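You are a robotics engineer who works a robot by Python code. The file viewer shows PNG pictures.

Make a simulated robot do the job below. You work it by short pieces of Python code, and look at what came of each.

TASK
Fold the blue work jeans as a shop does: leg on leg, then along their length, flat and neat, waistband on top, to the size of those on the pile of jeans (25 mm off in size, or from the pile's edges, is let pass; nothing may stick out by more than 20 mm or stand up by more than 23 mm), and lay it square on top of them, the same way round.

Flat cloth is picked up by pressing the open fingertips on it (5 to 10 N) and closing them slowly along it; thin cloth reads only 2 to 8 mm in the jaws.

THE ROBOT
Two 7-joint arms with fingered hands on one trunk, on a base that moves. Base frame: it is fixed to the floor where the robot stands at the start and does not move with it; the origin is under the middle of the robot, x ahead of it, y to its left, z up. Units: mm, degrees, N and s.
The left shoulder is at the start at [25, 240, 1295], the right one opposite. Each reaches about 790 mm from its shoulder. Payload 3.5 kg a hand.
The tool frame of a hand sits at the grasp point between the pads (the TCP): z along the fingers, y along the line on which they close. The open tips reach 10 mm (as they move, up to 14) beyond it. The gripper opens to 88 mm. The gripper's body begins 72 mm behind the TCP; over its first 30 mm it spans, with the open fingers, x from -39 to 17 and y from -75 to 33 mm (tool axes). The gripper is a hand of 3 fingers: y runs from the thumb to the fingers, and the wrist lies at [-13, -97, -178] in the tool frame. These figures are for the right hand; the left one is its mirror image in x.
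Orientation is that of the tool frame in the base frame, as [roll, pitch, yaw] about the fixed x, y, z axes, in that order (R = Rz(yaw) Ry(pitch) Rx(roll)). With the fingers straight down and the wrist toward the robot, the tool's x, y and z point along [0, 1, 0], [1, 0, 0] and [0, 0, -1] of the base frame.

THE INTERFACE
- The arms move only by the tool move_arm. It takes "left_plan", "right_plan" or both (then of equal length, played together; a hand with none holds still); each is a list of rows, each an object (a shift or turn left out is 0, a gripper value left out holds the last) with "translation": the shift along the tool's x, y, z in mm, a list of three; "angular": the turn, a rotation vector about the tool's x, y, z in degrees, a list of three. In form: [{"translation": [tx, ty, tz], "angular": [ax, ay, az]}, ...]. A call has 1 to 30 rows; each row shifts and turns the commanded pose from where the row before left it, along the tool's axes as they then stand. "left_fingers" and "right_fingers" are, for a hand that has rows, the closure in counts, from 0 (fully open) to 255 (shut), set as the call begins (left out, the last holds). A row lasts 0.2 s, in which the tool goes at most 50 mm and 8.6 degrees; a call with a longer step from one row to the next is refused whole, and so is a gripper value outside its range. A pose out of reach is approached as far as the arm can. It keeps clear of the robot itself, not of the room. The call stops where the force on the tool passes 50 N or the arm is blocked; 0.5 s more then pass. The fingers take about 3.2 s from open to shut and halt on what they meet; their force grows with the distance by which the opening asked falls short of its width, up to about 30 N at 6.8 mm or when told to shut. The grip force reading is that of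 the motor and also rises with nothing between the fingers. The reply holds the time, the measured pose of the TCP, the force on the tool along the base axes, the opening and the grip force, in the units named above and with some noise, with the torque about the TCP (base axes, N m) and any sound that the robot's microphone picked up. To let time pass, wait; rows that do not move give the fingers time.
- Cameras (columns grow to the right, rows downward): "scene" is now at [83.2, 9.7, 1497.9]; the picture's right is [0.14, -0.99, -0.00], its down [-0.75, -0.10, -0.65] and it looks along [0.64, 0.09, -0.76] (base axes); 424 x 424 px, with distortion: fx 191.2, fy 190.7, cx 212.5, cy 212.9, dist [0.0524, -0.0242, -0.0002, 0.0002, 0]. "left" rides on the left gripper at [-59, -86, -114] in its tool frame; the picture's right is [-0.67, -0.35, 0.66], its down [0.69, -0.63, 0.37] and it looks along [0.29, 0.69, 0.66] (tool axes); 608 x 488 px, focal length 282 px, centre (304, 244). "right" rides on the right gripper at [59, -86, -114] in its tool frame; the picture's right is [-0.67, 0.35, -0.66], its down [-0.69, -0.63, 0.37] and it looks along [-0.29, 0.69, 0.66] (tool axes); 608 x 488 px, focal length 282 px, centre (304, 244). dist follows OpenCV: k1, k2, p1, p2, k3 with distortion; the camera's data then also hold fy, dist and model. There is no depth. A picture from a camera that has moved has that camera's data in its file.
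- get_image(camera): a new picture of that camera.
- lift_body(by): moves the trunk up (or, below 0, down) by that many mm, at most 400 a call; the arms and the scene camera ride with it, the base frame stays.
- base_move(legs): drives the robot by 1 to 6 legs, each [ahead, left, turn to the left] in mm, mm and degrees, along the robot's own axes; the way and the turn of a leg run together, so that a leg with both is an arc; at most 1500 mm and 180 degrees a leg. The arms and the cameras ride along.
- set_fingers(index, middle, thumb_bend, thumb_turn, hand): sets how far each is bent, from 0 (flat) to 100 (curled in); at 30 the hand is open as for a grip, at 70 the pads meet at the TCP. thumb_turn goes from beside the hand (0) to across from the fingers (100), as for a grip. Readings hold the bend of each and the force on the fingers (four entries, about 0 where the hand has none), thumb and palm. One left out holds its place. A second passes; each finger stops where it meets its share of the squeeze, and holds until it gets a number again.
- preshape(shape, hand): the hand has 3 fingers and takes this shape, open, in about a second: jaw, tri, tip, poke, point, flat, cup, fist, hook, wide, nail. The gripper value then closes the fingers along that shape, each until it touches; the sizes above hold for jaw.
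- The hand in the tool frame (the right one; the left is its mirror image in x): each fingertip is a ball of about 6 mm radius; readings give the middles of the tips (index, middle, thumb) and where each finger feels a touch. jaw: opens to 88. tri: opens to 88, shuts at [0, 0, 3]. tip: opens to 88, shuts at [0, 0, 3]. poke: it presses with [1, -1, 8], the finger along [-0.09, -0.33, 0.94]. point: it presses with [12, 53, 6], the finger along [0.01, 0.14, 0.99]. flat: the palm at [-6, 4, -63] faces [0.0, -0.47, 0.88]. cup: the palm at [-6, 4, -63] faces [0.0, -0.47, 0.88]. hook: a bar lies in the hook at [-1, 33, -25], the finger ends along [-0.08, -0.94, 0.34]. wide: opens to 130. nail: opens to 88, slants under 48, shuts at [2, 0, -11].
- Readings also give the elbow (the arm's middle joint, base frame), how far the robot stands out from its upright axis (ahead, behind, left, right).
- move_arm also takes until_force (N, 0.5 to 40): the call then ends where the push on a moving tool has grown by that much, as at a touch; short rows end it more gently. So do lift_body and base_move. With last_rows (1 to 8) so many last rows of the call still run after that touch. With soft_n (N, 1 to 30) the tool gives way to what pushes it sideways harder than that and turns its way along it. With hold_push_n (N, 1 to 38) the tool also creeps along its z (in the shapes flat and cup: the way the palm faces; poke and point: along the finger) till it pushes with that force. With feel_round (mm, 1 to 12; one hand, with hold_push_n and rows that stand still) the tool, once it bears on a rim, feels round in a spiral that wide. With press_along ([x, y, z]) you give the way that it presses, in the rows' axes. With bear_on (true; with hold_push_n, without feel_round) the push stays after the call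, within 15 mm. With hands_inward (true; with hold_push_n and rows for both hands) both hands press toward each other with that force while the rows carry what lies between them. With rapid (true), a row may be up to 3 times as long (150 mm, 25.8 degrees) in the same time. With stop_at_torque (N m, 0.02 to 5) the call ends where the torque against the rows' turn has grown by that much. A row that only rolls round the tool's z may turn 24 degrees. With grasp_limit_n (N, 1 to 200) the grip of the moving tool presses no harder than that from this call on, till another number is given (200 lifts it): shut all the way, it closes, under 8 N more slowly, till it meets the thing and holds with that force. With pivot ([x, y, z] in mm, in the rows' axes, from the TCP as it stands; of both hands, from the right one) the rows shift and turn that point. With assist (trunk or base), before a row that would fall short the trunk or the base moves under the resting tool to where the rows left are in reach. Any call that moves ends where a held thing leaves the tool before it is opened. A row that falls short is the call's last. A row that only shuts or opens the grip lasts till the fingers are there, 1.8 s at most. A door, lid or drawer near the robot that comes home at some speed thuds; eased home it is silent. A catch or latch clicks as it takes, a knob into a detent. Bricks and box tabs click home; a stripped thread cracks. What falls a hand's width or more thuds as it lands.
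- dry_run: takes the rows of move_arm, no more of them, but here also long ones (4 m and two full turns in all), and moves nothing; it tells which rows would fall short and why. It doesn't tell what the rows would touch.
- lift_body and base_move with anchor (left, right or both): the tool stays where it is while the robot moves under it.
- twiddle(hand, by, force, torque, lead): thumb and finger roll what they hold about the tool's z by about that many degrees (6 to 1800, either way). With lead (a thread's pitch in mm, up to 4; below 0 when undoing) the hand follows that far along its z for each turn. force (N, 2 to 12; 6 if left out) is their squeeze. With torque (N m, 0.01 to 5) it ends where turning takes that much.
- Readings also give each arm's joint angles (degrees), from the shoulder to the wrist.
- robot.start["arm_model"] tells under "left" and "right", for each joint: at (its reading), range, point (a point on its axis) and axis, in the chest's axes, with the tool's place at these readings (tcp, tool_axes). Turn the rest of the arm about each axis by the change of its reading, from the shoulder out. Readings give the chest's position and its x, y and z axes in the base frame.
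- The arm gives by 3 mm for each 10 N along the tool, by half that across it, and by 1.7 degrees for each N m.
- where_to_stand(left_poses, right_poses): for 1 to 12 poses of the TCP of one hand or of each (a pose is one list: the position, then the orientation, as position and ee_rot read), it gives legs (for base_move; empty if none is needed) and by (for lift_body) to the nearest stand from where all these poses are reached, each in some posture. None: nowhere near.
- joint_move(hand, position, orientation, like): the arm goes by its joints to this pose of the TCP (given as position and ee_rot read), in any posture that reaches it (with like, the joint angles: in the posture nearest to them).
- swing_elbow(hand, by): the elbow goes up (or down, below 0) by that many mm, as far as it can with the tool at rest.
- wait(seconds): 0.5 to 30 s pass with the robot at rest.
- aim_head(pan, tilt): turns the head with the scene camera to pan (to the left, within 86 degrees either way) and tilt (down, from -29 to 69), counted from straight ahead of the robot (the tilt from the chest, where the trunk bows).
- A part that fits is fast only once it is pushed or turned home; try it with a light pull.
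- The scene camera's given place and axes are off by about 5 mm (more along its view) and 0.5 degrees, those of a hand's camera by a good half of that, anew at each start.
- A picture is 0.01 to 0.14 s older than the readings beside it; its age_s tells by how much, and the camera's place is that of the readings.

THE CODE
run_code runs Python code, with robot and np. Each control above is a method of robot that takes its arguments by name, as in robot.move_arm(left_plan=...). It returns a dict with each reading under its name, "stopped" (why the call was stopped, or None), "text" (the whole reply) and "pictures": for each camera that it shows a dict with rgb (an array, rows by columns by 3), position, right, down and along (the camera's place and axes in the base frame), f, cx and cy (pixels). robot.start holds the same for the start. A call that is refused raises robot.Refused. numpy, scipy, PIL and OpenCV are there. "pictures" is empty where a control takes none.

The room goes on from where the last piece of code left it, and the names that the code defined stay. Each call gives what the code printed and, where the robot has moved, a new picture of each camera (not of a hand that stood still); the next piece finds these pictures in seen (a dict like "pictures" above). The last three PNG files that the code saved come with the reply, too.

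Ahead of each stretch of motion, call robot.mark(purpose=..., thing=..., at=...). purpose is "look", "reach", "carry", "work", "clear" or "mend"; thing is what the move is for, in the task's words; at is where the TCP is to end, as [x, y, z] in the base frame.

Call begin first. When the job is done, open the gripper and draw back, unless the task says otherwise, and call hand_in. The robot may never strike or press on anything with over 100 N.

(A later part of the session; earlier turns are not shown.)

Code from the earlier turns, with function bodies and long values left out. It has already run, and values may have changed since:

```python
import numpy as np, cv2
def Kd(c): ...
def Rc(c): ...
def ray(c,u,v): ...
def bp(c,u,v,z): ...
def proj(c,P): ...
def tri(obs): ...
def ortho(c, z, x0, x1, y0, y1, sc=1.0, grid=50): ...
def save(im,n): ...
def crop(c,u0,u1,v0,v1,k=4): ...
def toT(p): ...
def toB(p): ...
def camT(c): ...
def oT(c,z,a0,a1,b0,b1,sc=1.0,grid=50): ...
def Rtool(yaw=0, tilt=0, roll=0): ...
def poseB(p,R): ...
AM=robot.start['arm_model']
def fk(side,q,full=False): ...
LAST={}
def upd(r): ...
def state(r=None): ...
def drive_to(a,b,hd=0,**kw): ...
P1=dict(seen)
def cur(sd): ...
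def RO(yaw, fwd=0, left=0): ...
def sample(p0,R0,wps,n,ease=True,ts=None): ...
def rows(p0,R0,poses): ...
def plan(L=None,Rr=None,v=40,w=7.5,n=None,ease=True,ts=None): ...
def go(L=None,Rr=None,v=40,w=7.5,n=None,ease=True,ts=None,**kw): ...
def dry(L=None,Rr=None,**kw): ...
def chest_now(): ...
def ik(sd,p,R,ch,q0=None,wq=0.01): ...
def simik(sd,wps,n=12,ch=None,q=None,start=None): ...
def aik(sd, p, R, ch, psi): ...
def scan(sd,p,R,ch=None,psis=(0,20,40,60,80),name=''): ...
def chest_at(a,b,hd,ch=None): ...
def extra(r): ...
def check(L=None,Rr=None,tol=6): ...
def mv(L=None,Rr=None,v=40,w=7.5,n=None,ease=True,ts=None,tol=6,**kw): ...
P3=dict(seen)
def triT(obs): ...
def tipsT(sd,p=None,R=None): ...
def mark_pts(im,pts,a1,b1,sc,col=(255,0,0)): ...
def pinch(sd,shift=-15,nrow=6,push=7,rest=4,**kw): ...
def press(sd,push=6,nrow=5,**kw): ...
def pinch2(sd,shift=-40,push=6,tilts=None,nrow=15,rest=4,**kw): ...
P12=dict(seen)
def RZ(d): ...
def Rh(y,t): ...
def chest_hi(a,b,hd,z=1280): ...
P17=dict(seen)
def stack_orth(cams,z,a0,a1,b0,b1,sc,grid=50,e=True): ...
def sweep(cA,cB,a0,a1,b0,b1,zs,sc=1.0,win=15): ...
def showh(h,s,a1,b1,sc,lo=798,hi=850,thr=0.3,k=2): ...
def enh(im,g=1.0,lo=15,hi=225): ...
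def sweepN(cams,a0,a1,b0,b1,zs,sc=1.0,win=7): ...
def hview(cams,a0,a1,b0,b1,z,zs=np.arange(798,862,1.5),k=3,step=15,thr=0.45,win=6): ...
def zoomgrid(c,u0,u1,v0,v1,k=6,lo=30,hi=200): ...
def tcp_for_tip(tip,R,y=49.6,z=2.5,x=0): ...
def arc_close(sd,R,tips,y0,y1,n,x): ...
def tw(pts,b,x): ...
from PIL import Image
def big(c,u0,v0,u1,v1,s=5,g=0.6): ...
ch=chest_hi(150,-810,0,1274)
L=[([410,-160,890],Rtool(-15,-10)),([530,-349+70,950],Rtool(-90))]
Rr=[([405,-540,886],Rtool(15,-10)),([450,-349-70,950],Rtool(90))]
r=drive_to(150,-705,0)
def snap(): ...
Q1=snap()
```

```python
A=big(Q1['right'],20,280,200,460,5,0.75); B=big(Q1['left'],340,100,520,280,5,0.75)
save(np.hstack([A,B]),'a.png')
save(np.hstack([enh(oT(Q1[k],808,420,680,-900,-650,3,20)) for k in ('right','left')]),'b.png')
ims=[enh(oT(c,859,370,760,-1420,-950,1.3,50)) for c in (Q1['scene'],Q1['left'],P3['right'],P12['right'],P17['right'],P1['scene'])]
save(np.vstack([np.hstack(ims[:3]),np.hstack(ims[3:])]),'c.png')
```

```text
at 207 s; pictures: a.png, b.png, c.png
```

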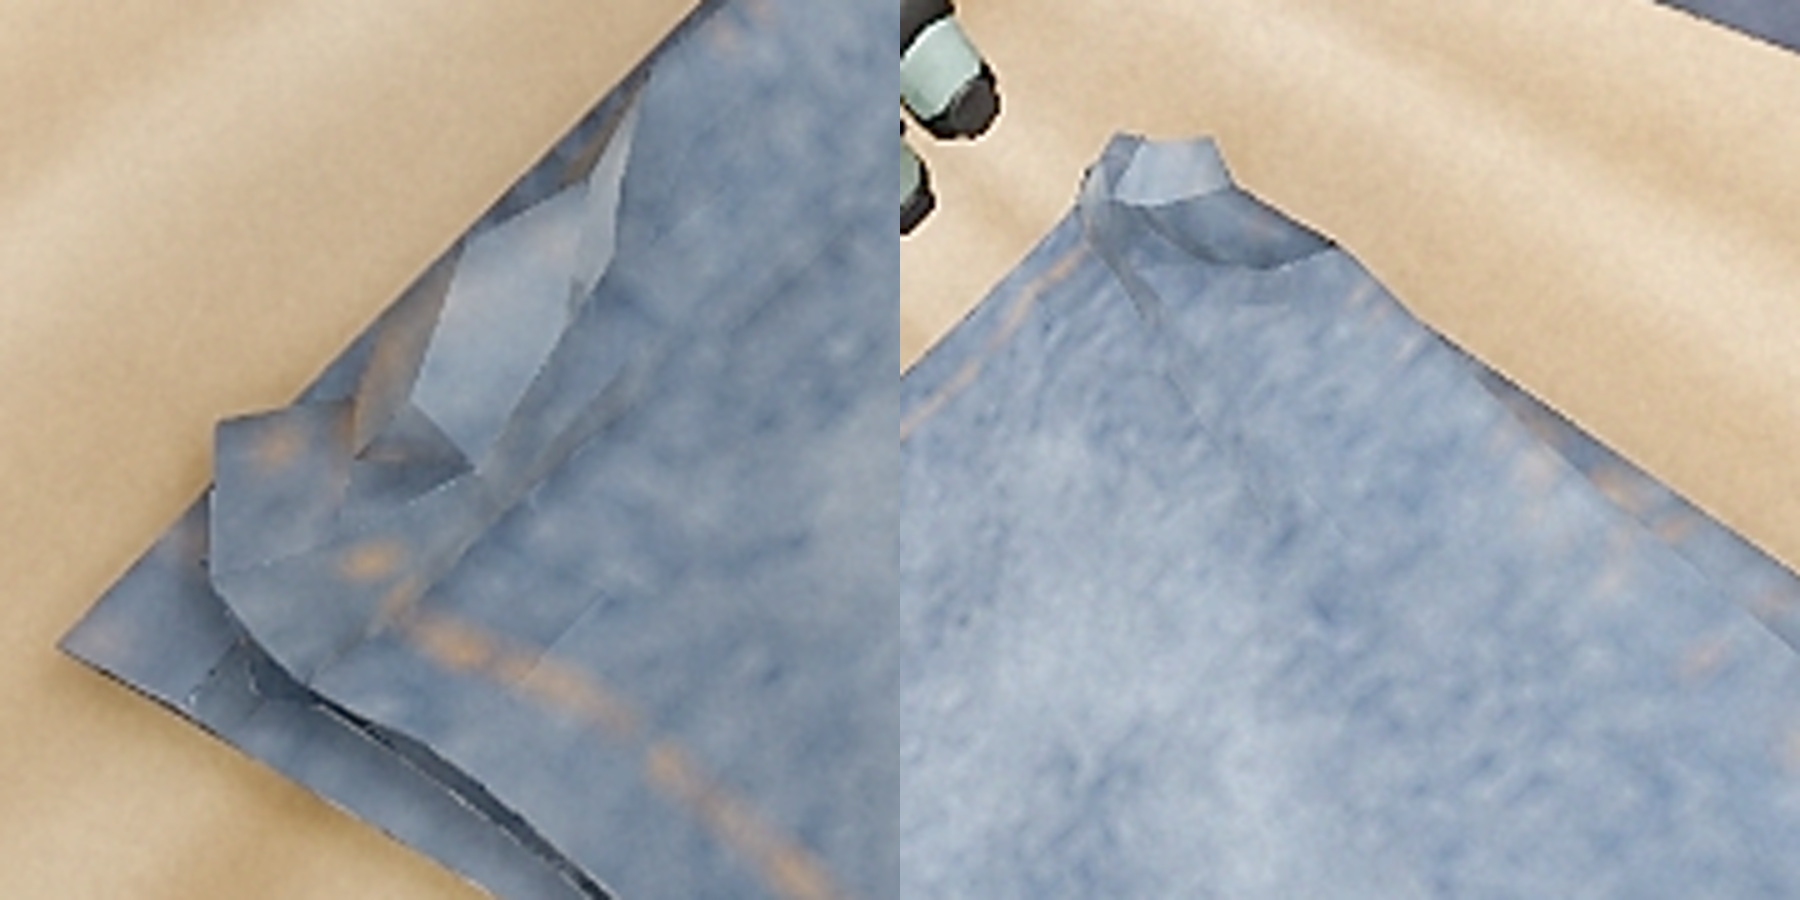

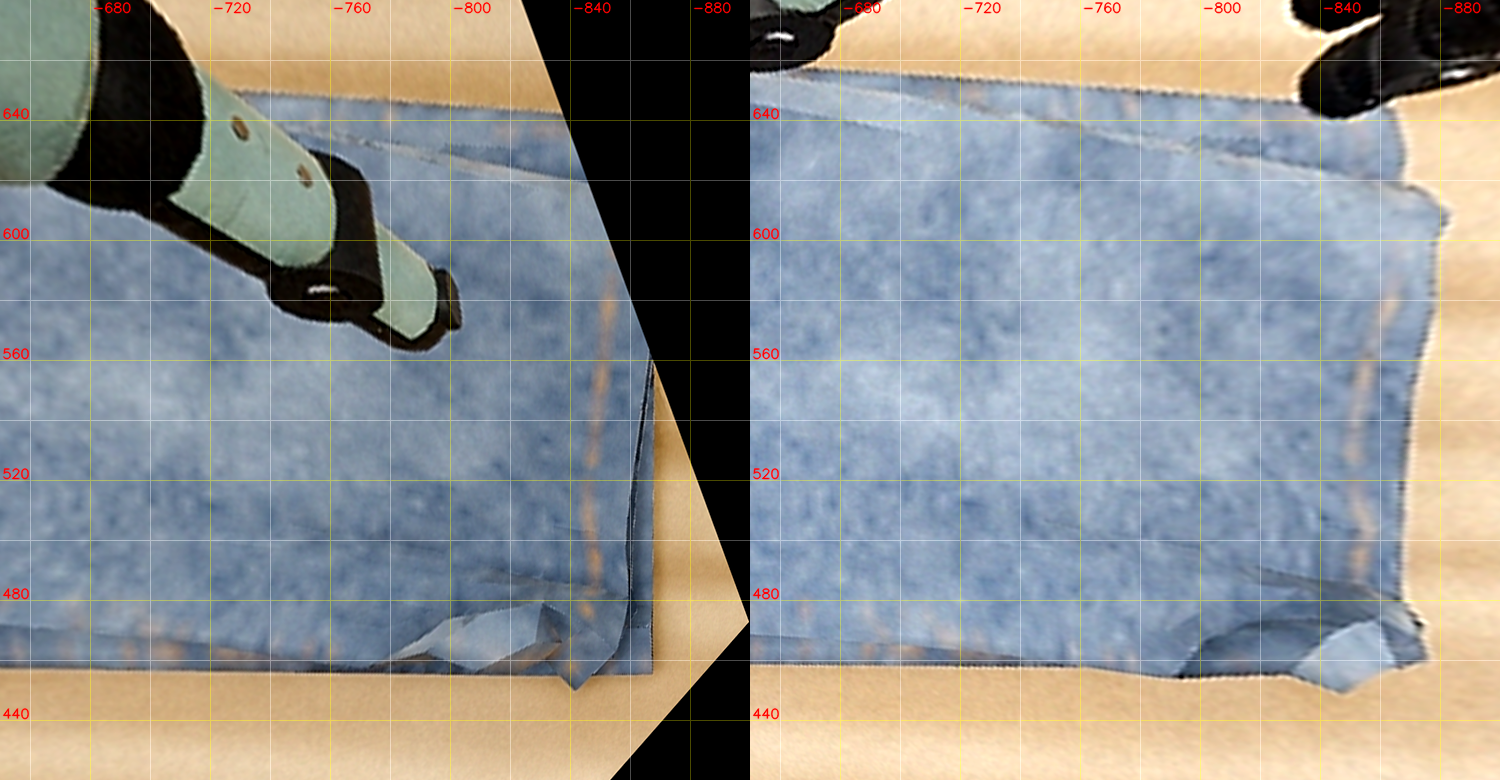

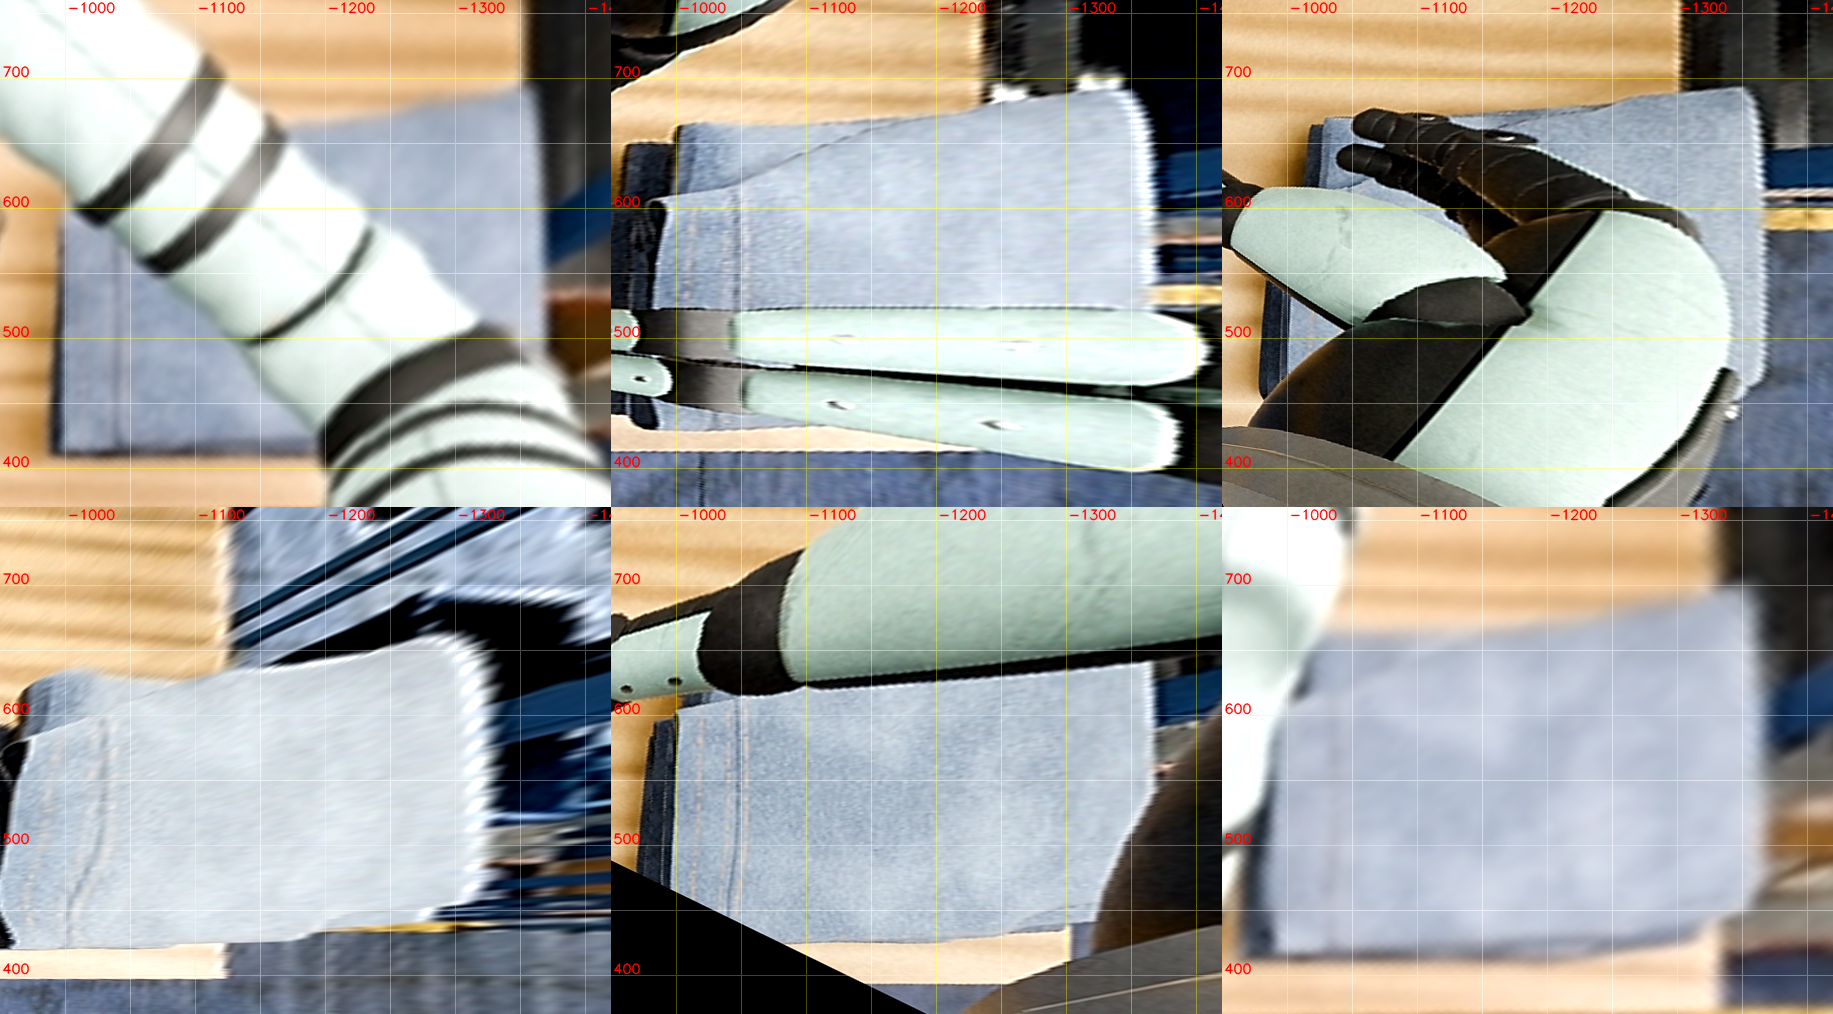

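```python
upd(robot.aim_head(pan=0,tilt=55))
robot.mark(purpose='reach',thing='hems of the blue work jeans',at=[float(x) for x in toB([592,-808,815])])
RLp=Rtool(-90,-1.3); RRp=Rtool(90,-1.5)
for sd,R in (('left',RLp),('right',RRp)): print(np.round(tipsT(sd,np.array([0,0,0.]),R),1))
RRs=Rtool(90,12)
th=lambda tip: tcp_for_tip(tip,RRs,y=-51.5,z=0.2,x=0.2)
L=[([592,-770,880],RLp),([592,-808,817],RLp)]
Rr=[(th([497,-803,870]),RRs),(th([497,-803,817]),RRs)]
print(Rr[-1][0]); simik('left',L,3); simik('right',Rr,3)
mv(L,Rr,v=30)
press('left',6,5,bear_on=True)
```

```text
[[ -3.8 -49.2  -3.4]
 [  9.5 -49.6  -4.7]
 [  0.3  50.2  -0.3]]
[[ -5.6  49.6  -3.2]
 [  9.1  49.5  -4.2]
 [ -0.2 -51.5   1.1]]
[ 497.2       -752.6669809  827.9030816]
left [ 590. -712.  924.] [ 48.  25. -51.  84.  95. -77. -18.] 0.5 [ 416. -398. 1099.]
left [ 592. -769.  881.] [ 49.  14. -54.  71.  89. -71. -23.] 0.8 [ 419. -458. 1088.]
left [ 592. -808.  817.] [ 50.   2. -54.  49.  86. -62. -37.] 2.1 [ 408. -520. 1080.]
right [ 500. -761.  922.] [ 27.  34. -41. 109.  92. -79. -16.] 0.5 [  330. -1093.  1052.]
right [ 497. -753.  882.] [ 21.  30. -39. 103.  92. -73. -30.] 0.7 [  301. -1081.  1029.]
right [ 497. -753.  828.] [ 18.  26. -39.  93.  91. -69. -42.] 0.7 [  288. -1064.  1015.]
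left T [ 591.9 -808.6  817.3] y [-0.   -1.   -0.02] z [ 0.    0.02 -1.  ] F [-1.  -1.   1.6] open 84.3 grip 0.1 q [49.5, 2.0, -53.8, 49.4, 86.6, -62.1, -37.3] elb [ 406. -520. 1080.]
right T [ 497.3 -753.1  828.3] y [-0.    0.98  0.21] z [-0.    0.21 -0.98] F [ 0.5 -0.9 -0.2] open 85.1 grip 0.0 q [18.3, 26.5, -39.7, 93.3, 90.4, -68.8, -41.2] elb [  288. -1066.  1016.]
t 211.0 base T [ 150.4 -713.3] 0.5 chest T [ 133.9 -715.9 1274.8] chest z ax [ 0.033 -0.001  1.   ] out [510.0, 260.0, 300.0, 430.0] trunk [-349.0, 105.0] stopped None
left T [ 591.7 -808.4  814.9] y [-0.   -1.   -0.01] z [ 0.    0.01 -1.  ] F [0.9 0.7 4.7] open 84.5 grip 0.2 q [49.3, 1.8, -53.5, 48.7, 86.7, -61.5, -38.6] elb [ 406. -521. 1079.]
right T [ 497.1 -752.9  828.5] y [-0.    0.98  0.2 ] z [-0.    0.2  -0.98] F [ 0.5 -1.  -0.3] open 85.1 grip 0.0 q [18.3, 26.5, -39.7, 93.3, 90.4, -68.8, -41.2] elb [  288. -1066.  1016.]
t 212.2 base T [ 150.4 -713.3] 0.5 chest T [ 133.2 -715.4 1274.8] chest z ax [ 0.032 -0.     1.   ] out [510.0, 260.0, 300.0, 430.0] trunk [-349.0, 105.0] stopped None
[0.0, 0.0, 0.1, 0.0, 0.1, 0.0] [31.0, 30.0, 26.0, 97.0] [[ 585.9 -857.8  811.6]
 [ 601.1 -858.   810.7]
 [ 592.2 -758.1  814.1]]
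at 212 s; pictures: scene, right, left
```

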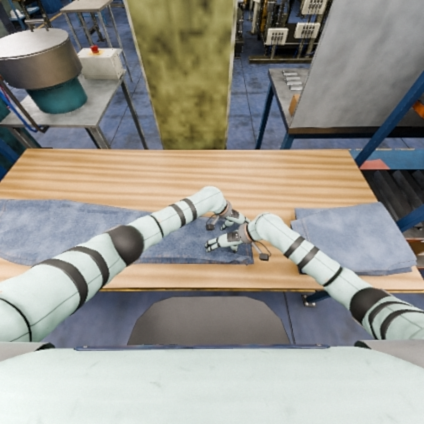

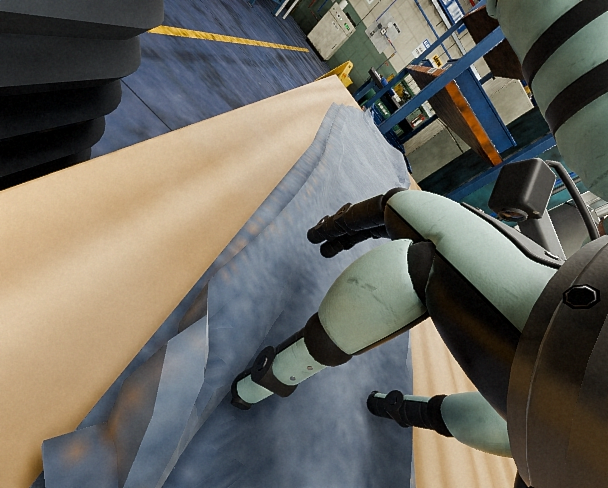

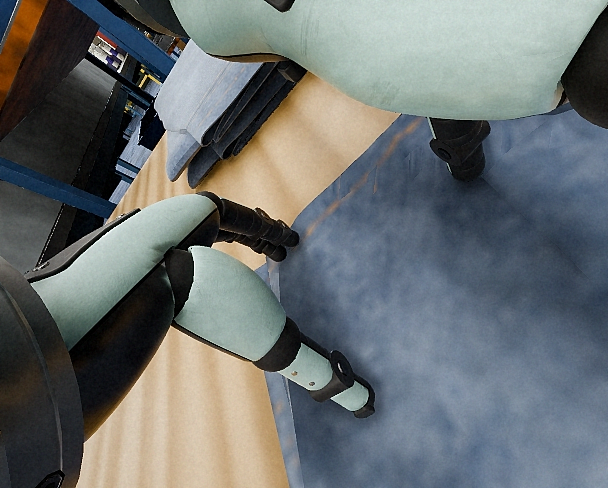

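```python
Q2=snap()
robot.mark(purpose='work',thing='smooth the hem corner of the blue work jeans',at=[float(x) for x in toB(th([432,-860,812]))])
RRp=Rtool(90,1.5); RLp=Rtool(-90,1.2)
Rr=[(th([488,-810,812.5]),RRs),(th([467,-828,812]),RRs),(th([450,-843,811]),RRs),(th([432,-860,810.5]),RRs),(th([425,-866,822]),RRs),(np.array([450,-812,862]),Rtool(90,6))]
mv(None,Rr,v=14)
Q3=snap()
save(np.hstack([enh(Q3['left']['rgb']),enh(Q3['right']['rgb'])]),'a.png')
```

```text
left T [ 591.6 -809.1  814.8] y [-0.   -1.   -0.01] z [ 0.    0.01 -1.  ] F [ 0.2 -0.   6.4] open 84.5 grip 0.1 q [49.3, 1.6, -53.4, 48.4, 86.9, -61.5, -38.9] elb [ 406. -522. 1079.]
right T [ 449.5 -812.2  861.7] y [-0.    0.99  0.11] z [ 0.    0.11 -0.99] F [ 0.6 -0.5 -1.6] open 80.2 grip 0.0 q [12.1, 39.0, -38.4, 112.3, 88.2, -73.3, -29.4] elb [  254. -1126.  1038.]
t 215.7 base T [ 150.4 -713.3] 0.5 chest T [ 132.9 -715.6 1274.6] chest z ax [ 0.032 -0.     1.   ] out [510.0, 260.0, 300.0, 490.0] trunk [-349.0, 105.0] stopped None
at 216 s; pictures: scene, right, a.png
```

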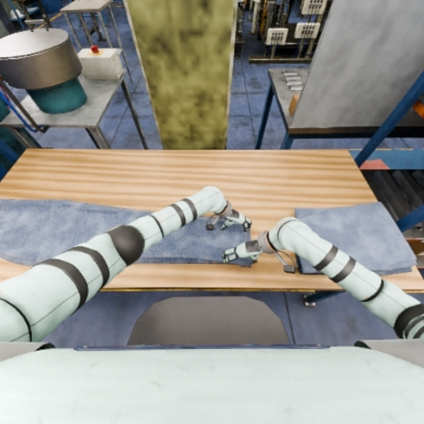

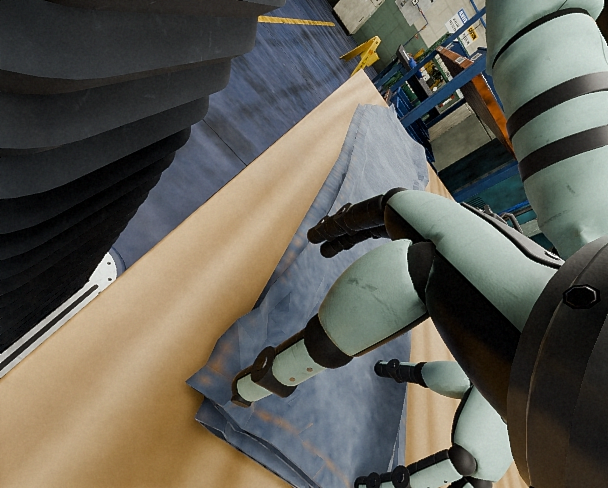

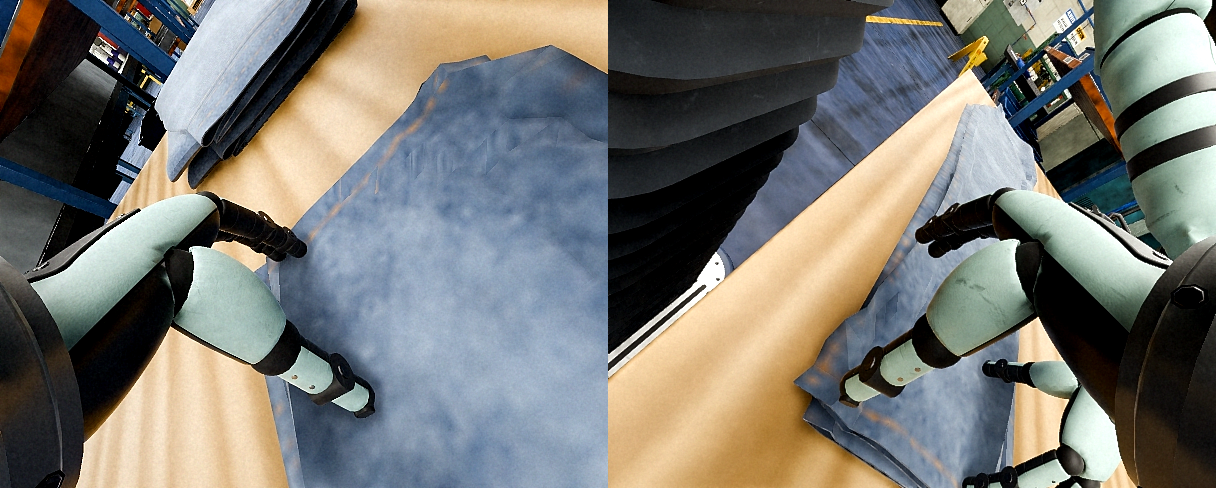

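```python
print(LAST['left_fingertips'],LAST['left_bend'],LAST['left_finger forces']); print(LAST['right_fingertips'],LAST['right_bend'])
A=big(Q3['right'],170,280,370,480,4,0.75); B=big(Q3['left'],400,0,600,200,4,0.75)
save(np.hstack([A,B]),'a.png')
save(np.hstack([enh(oT(Q3[k],808,400,680,-900,-650,3,20)) for k in ('right','left')]),'b.png')
```

```text
[[-4.3, 40.0, 3.6], [9.5, 49.7, 3.6], [0.3, -50.2, 1.4]] [38.0, 30.0, 33.0, 97.0] [0.0, 0.1, 0.0, 0.1, 0.1, 0.0]
[[5.6, 49.7, 1.9], [-9.1, 49.6, 2.9], [0.3, -49.8, 1.3]] [32.0, 30.0, 34.0, 97.0]
at 216 s; pictures: a.png, b.png
```

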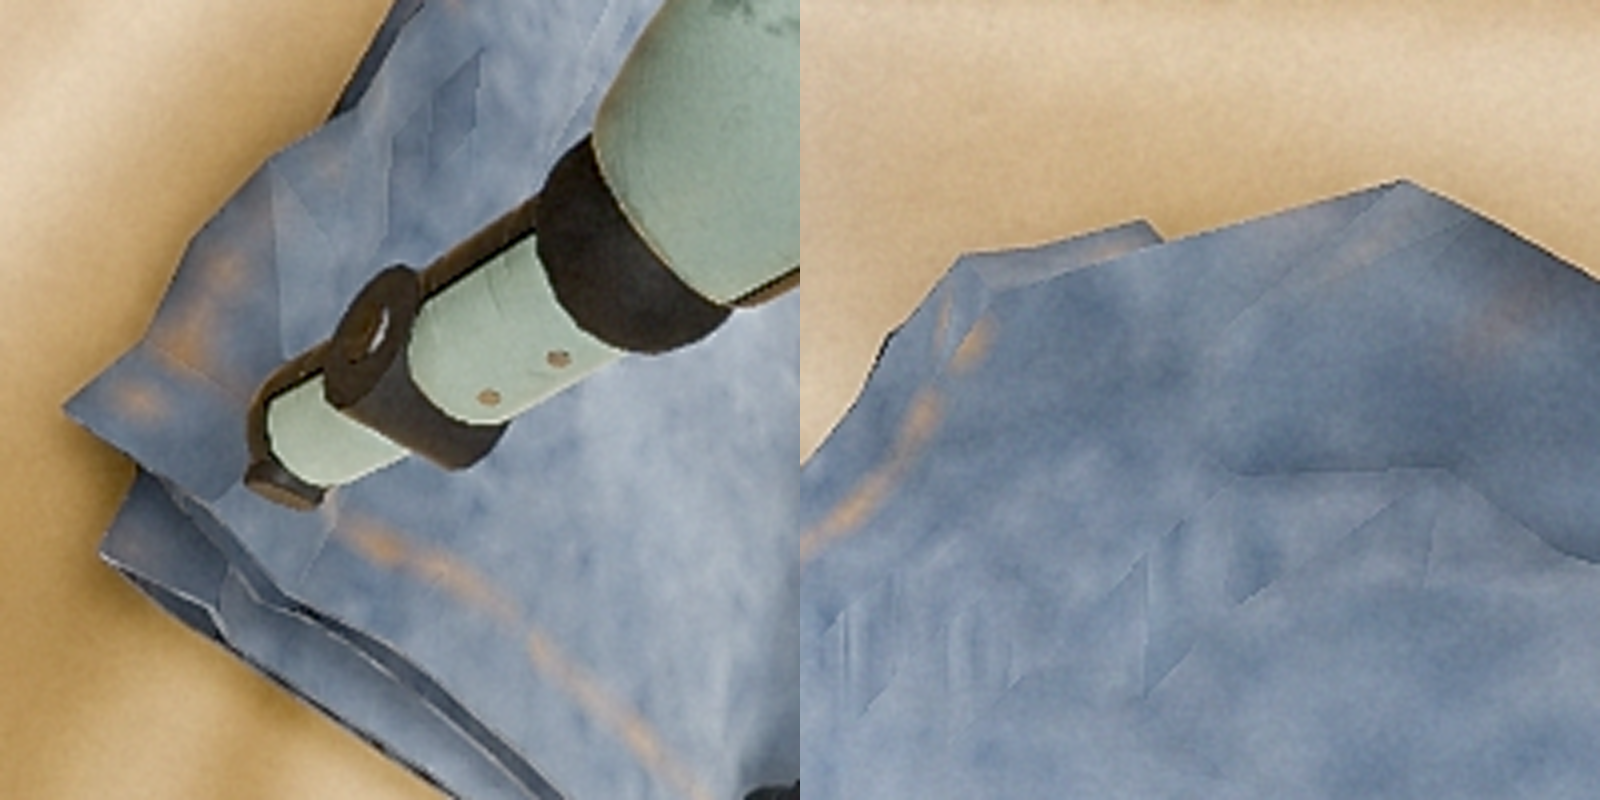

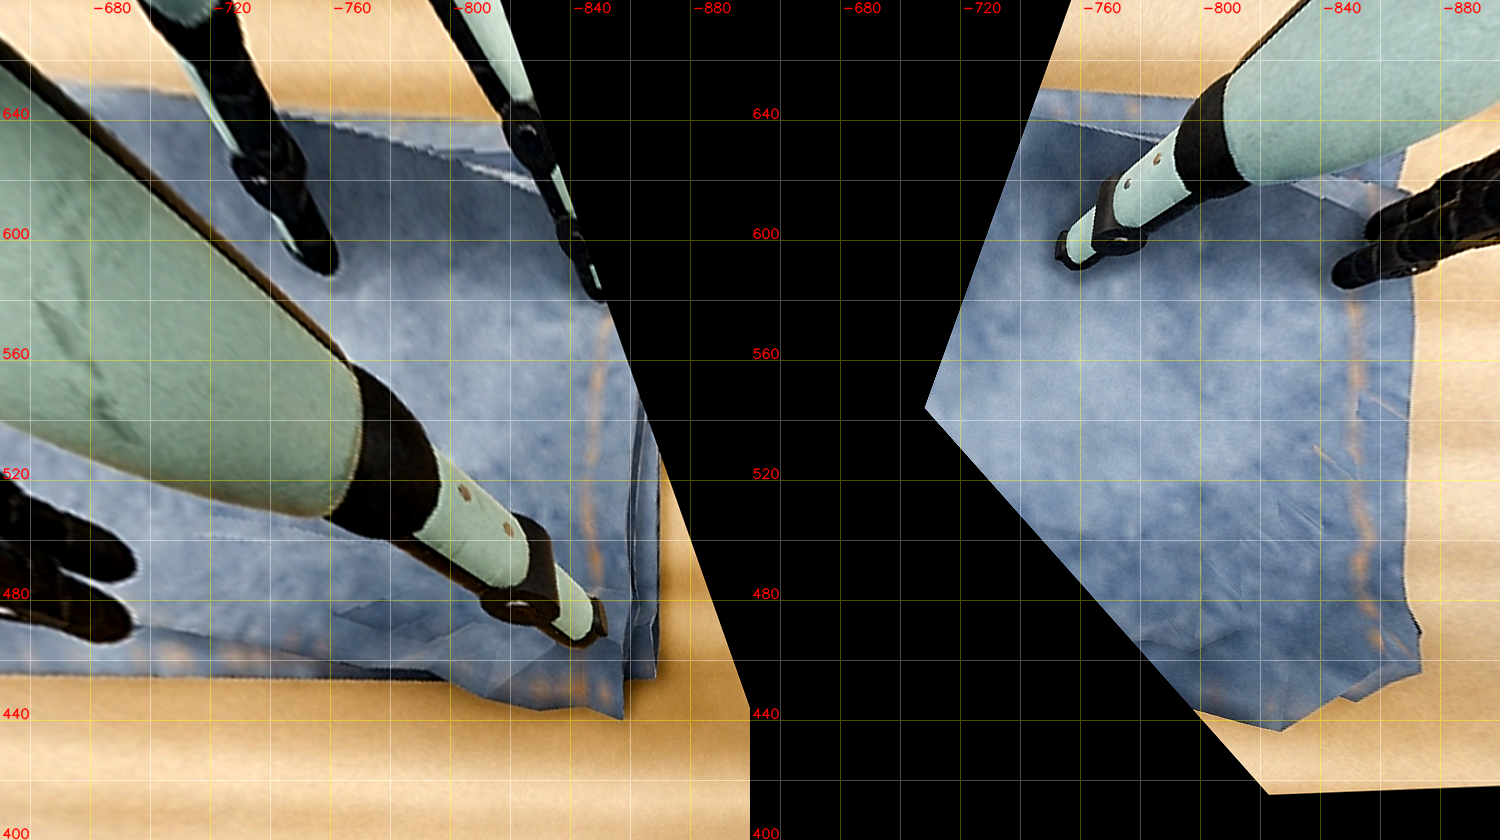

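```python
robot.mark(purpose='reach',thing='hems of the blue work jeans',at=[float(x) for x in toB([494,-805,815])])
pl_,_=cur('left')
mv([(np.array([592,-808.5,815.2]),RLp)],[(np.array([488,-806,845]),Rtool(90,2.5)),(np.array([494,-805,816.5]),RRp)],v=16,right_fingers=0)
Z=lambda n:[{'translation':[0,0,0]} for _ in range(n)]
def fing():
    for sd in ('left','right'): print(sd,LAST[sd+'_bend'],LAST[sd+'_finger forces'],np.round(tipsT(sd),1).tolist())
r=upd(robot.move_arm(left_plan=Z(5),right_plan=Z(5),hold_push_n=7)); extra(r); state(); fing()
def pinch_both(shift,push=7,nrow=15,rest=4,**kw):
    pl={}
    for sd in ('left','right'):
        p,R=cur(sd); pl[sd+'_plan']=rows(p,R,[(p+np.array(shift,float)*(i+1)/nrow,R) for i in range(nrow)])+Z(rest)
    r=upd(robot.move_arm(**pl,left_fingers=255,right_fingers=255,hold_push_n=push,**kw)); extra(r); state(); fing(); return r
robot.mark(purpose='work',thing='pinch up the hems of the blue work jeans',at=[float(x) for x in toB([494,-765,812])])
r=pinch_both([0,40,0])
Q4=snap()
save(np.hstack([enh(Q4['left']['rgb']),enh(Q4['right']['rgb'])]),'a.png')
```

```text
left T [ 591.7 -807.8  814.6] y [ 0.   -1.    0.01] z [-0.   -0.01 -1.  ] F [0.8 0.9 5.5] open 80.3 grip 0.1 q [48.8, 2.0, -52.7, 48.7, 87.8, -61.3, -40.0] elb [ 404. -520. 1077.]
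right T [ 494.  -805.5  815.9] y [0.01 1.   0.03] z [-0.    0.03 -1.  ] F [-0.7 -2.   0.3] open 80.2 grip 0.2 q [18.9, 32.6, -41.6, 96.6, 86.2, -72.7, -33.8] elb [  290. -1093.  1030.]
t 217.6 base T [ 150.4 -713.3] 0.5 chest T [ 133.4 -715.7 1274.6] chest z ax [ 0.032 -0.     1.   ] out [510.0, 260.0, 300.0, 460.0] trunk [-349.0, 105.0] stopped None
left T [ 592.1 -808.7  814. ] y [ 0.   -1.    0.01] z [-0.   -0.01 -1.  ] F [-0.3  0.9  7.9] open 77.1 grip 0.0 q [48.9, 1.5, -52.4, 47.6, 88.1, -61.1, -41.0] elb [ 404. -522. 1078.]
right T [ 493.5 -804.9  813. ] y [0.01 1.   0.03] z [-0.    0.03 -1.  ] F [-1.3 -2.1  5.9] open 79.7 grip 0.0 q [18.9, 32.3, -41.8, 95.9, 86.0, -72.4, -34.4] elb [  289. -1091.  1029.]
t 219.2 base T [ 150.4 -713.3] 0.5 chest T [ 132.  -715.3 1274.7] chest z ax [ 0.031 -0.     1.   ] out [510.0, 260.0, 300.0, 460.0] trunk [-349.0, 105.0] stopped None
left [38.0, 30.0, 38.0, 99.0] [0.1, 0.0, 0.0, 0.0, 0.0, 0.0] [[586.6, -849.2, 810.1], [600.9, -858.4, 811.9], [592.4, -758.6, 811.9]]
right [32.0, 30.0, 35.0, 98.0] [0.0, 0.0, 0.1, 0.0, 0.0, 0.0] [[488.1, -755.2, 812.5], [503.0, -754.2, 810.0], [492.0, -857.0, 810.8]]
left T [ 591.7 -769.3  816.5] y [ 0.   -1.    0.01] z [-0.   -0.01 -1.  ] F [-0.8 -0.8  8.1] open 9.4 grip 30.4 q [45.5, 8.6, -52.0, 56.8, 88.9, -63.9, -38.9] elb [ 400. -481. 1068.]
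right T [ 494.  -764.1  814.4] y [0.   1.   0.02] z [ 0.    0.02 -1.  ] F [ 2.1 -0.2  7.8] open 8.6 grip 30.5 q [21.6, 27.4, -44.8, 94.4, 81.2, -72.2, -29.5] elb [  303. -1065.  1022.]
t 223.5 base T [ 150.4 -713.3] 0.5 chest T [ 132.1 -715.6 1274.7] chest z ax [ 0.031 -0.     1.   ] out [510.0, 260.0, 310.0, 430.0] trunk [-349.0, 105.0] stopped None
left [65.0, 64.0, 68.0, 100.0] [0.0, 0.0, 0.0, 0.0, 0.1, 0.1] [[587.6, -780.9, 814.2], [601.3, -783.0, 813.8], [591.4, -763.1, 815.6]]
right [73.0, 73.0, 60.0, 100.0] [0.0, 0.0, 0.0, 0.0, 0.0, 0.0] [[489.5, -769.9, 814.5], [502.8, -765.8, 813.4], [496.5, -788.8, 811.3]]
at 224 s; pictures: scene, right, left, a.png
```

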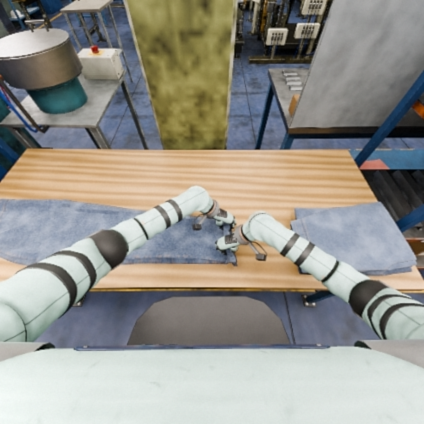

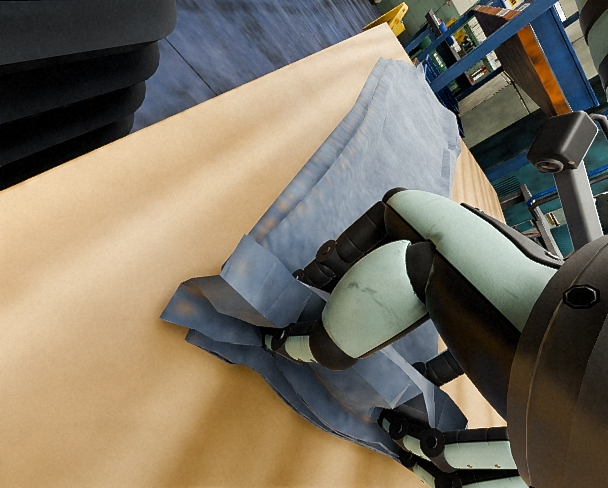

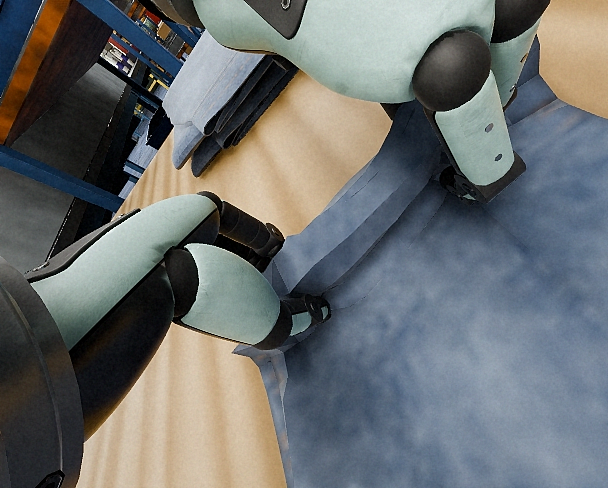

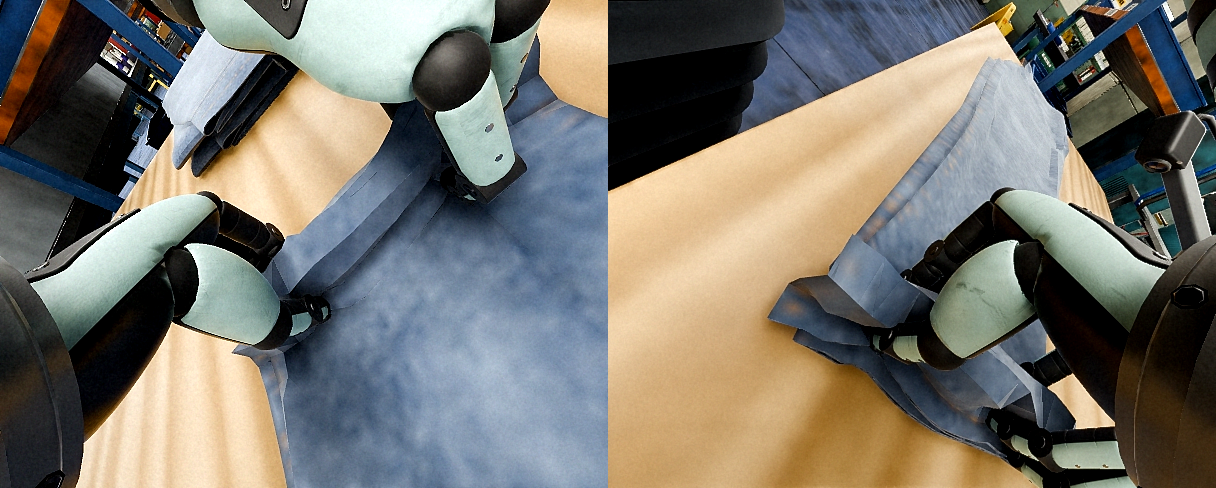

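```python
for z in (846,852):
    ims=[enh(oT(c,z,390,730,-1430,-970,1.3,50)) for c in (Q2['scene'],Q1['left'],P3['right'],P12['right'],P17['right'],Q4['left'])]
    save(np.vstack([np.hstack(ims[:3]),np.hstack(ims[3:])]),'z%d.png'%z)
save(np.hstack([big(Q3['left'],140,0,380,200,4,0.6),big(Q1['left'],190,30,390,230,4,0.6)]),'a.png')
```

```text
at 224 s; pictures: z846.png, z852.png, a.png
```

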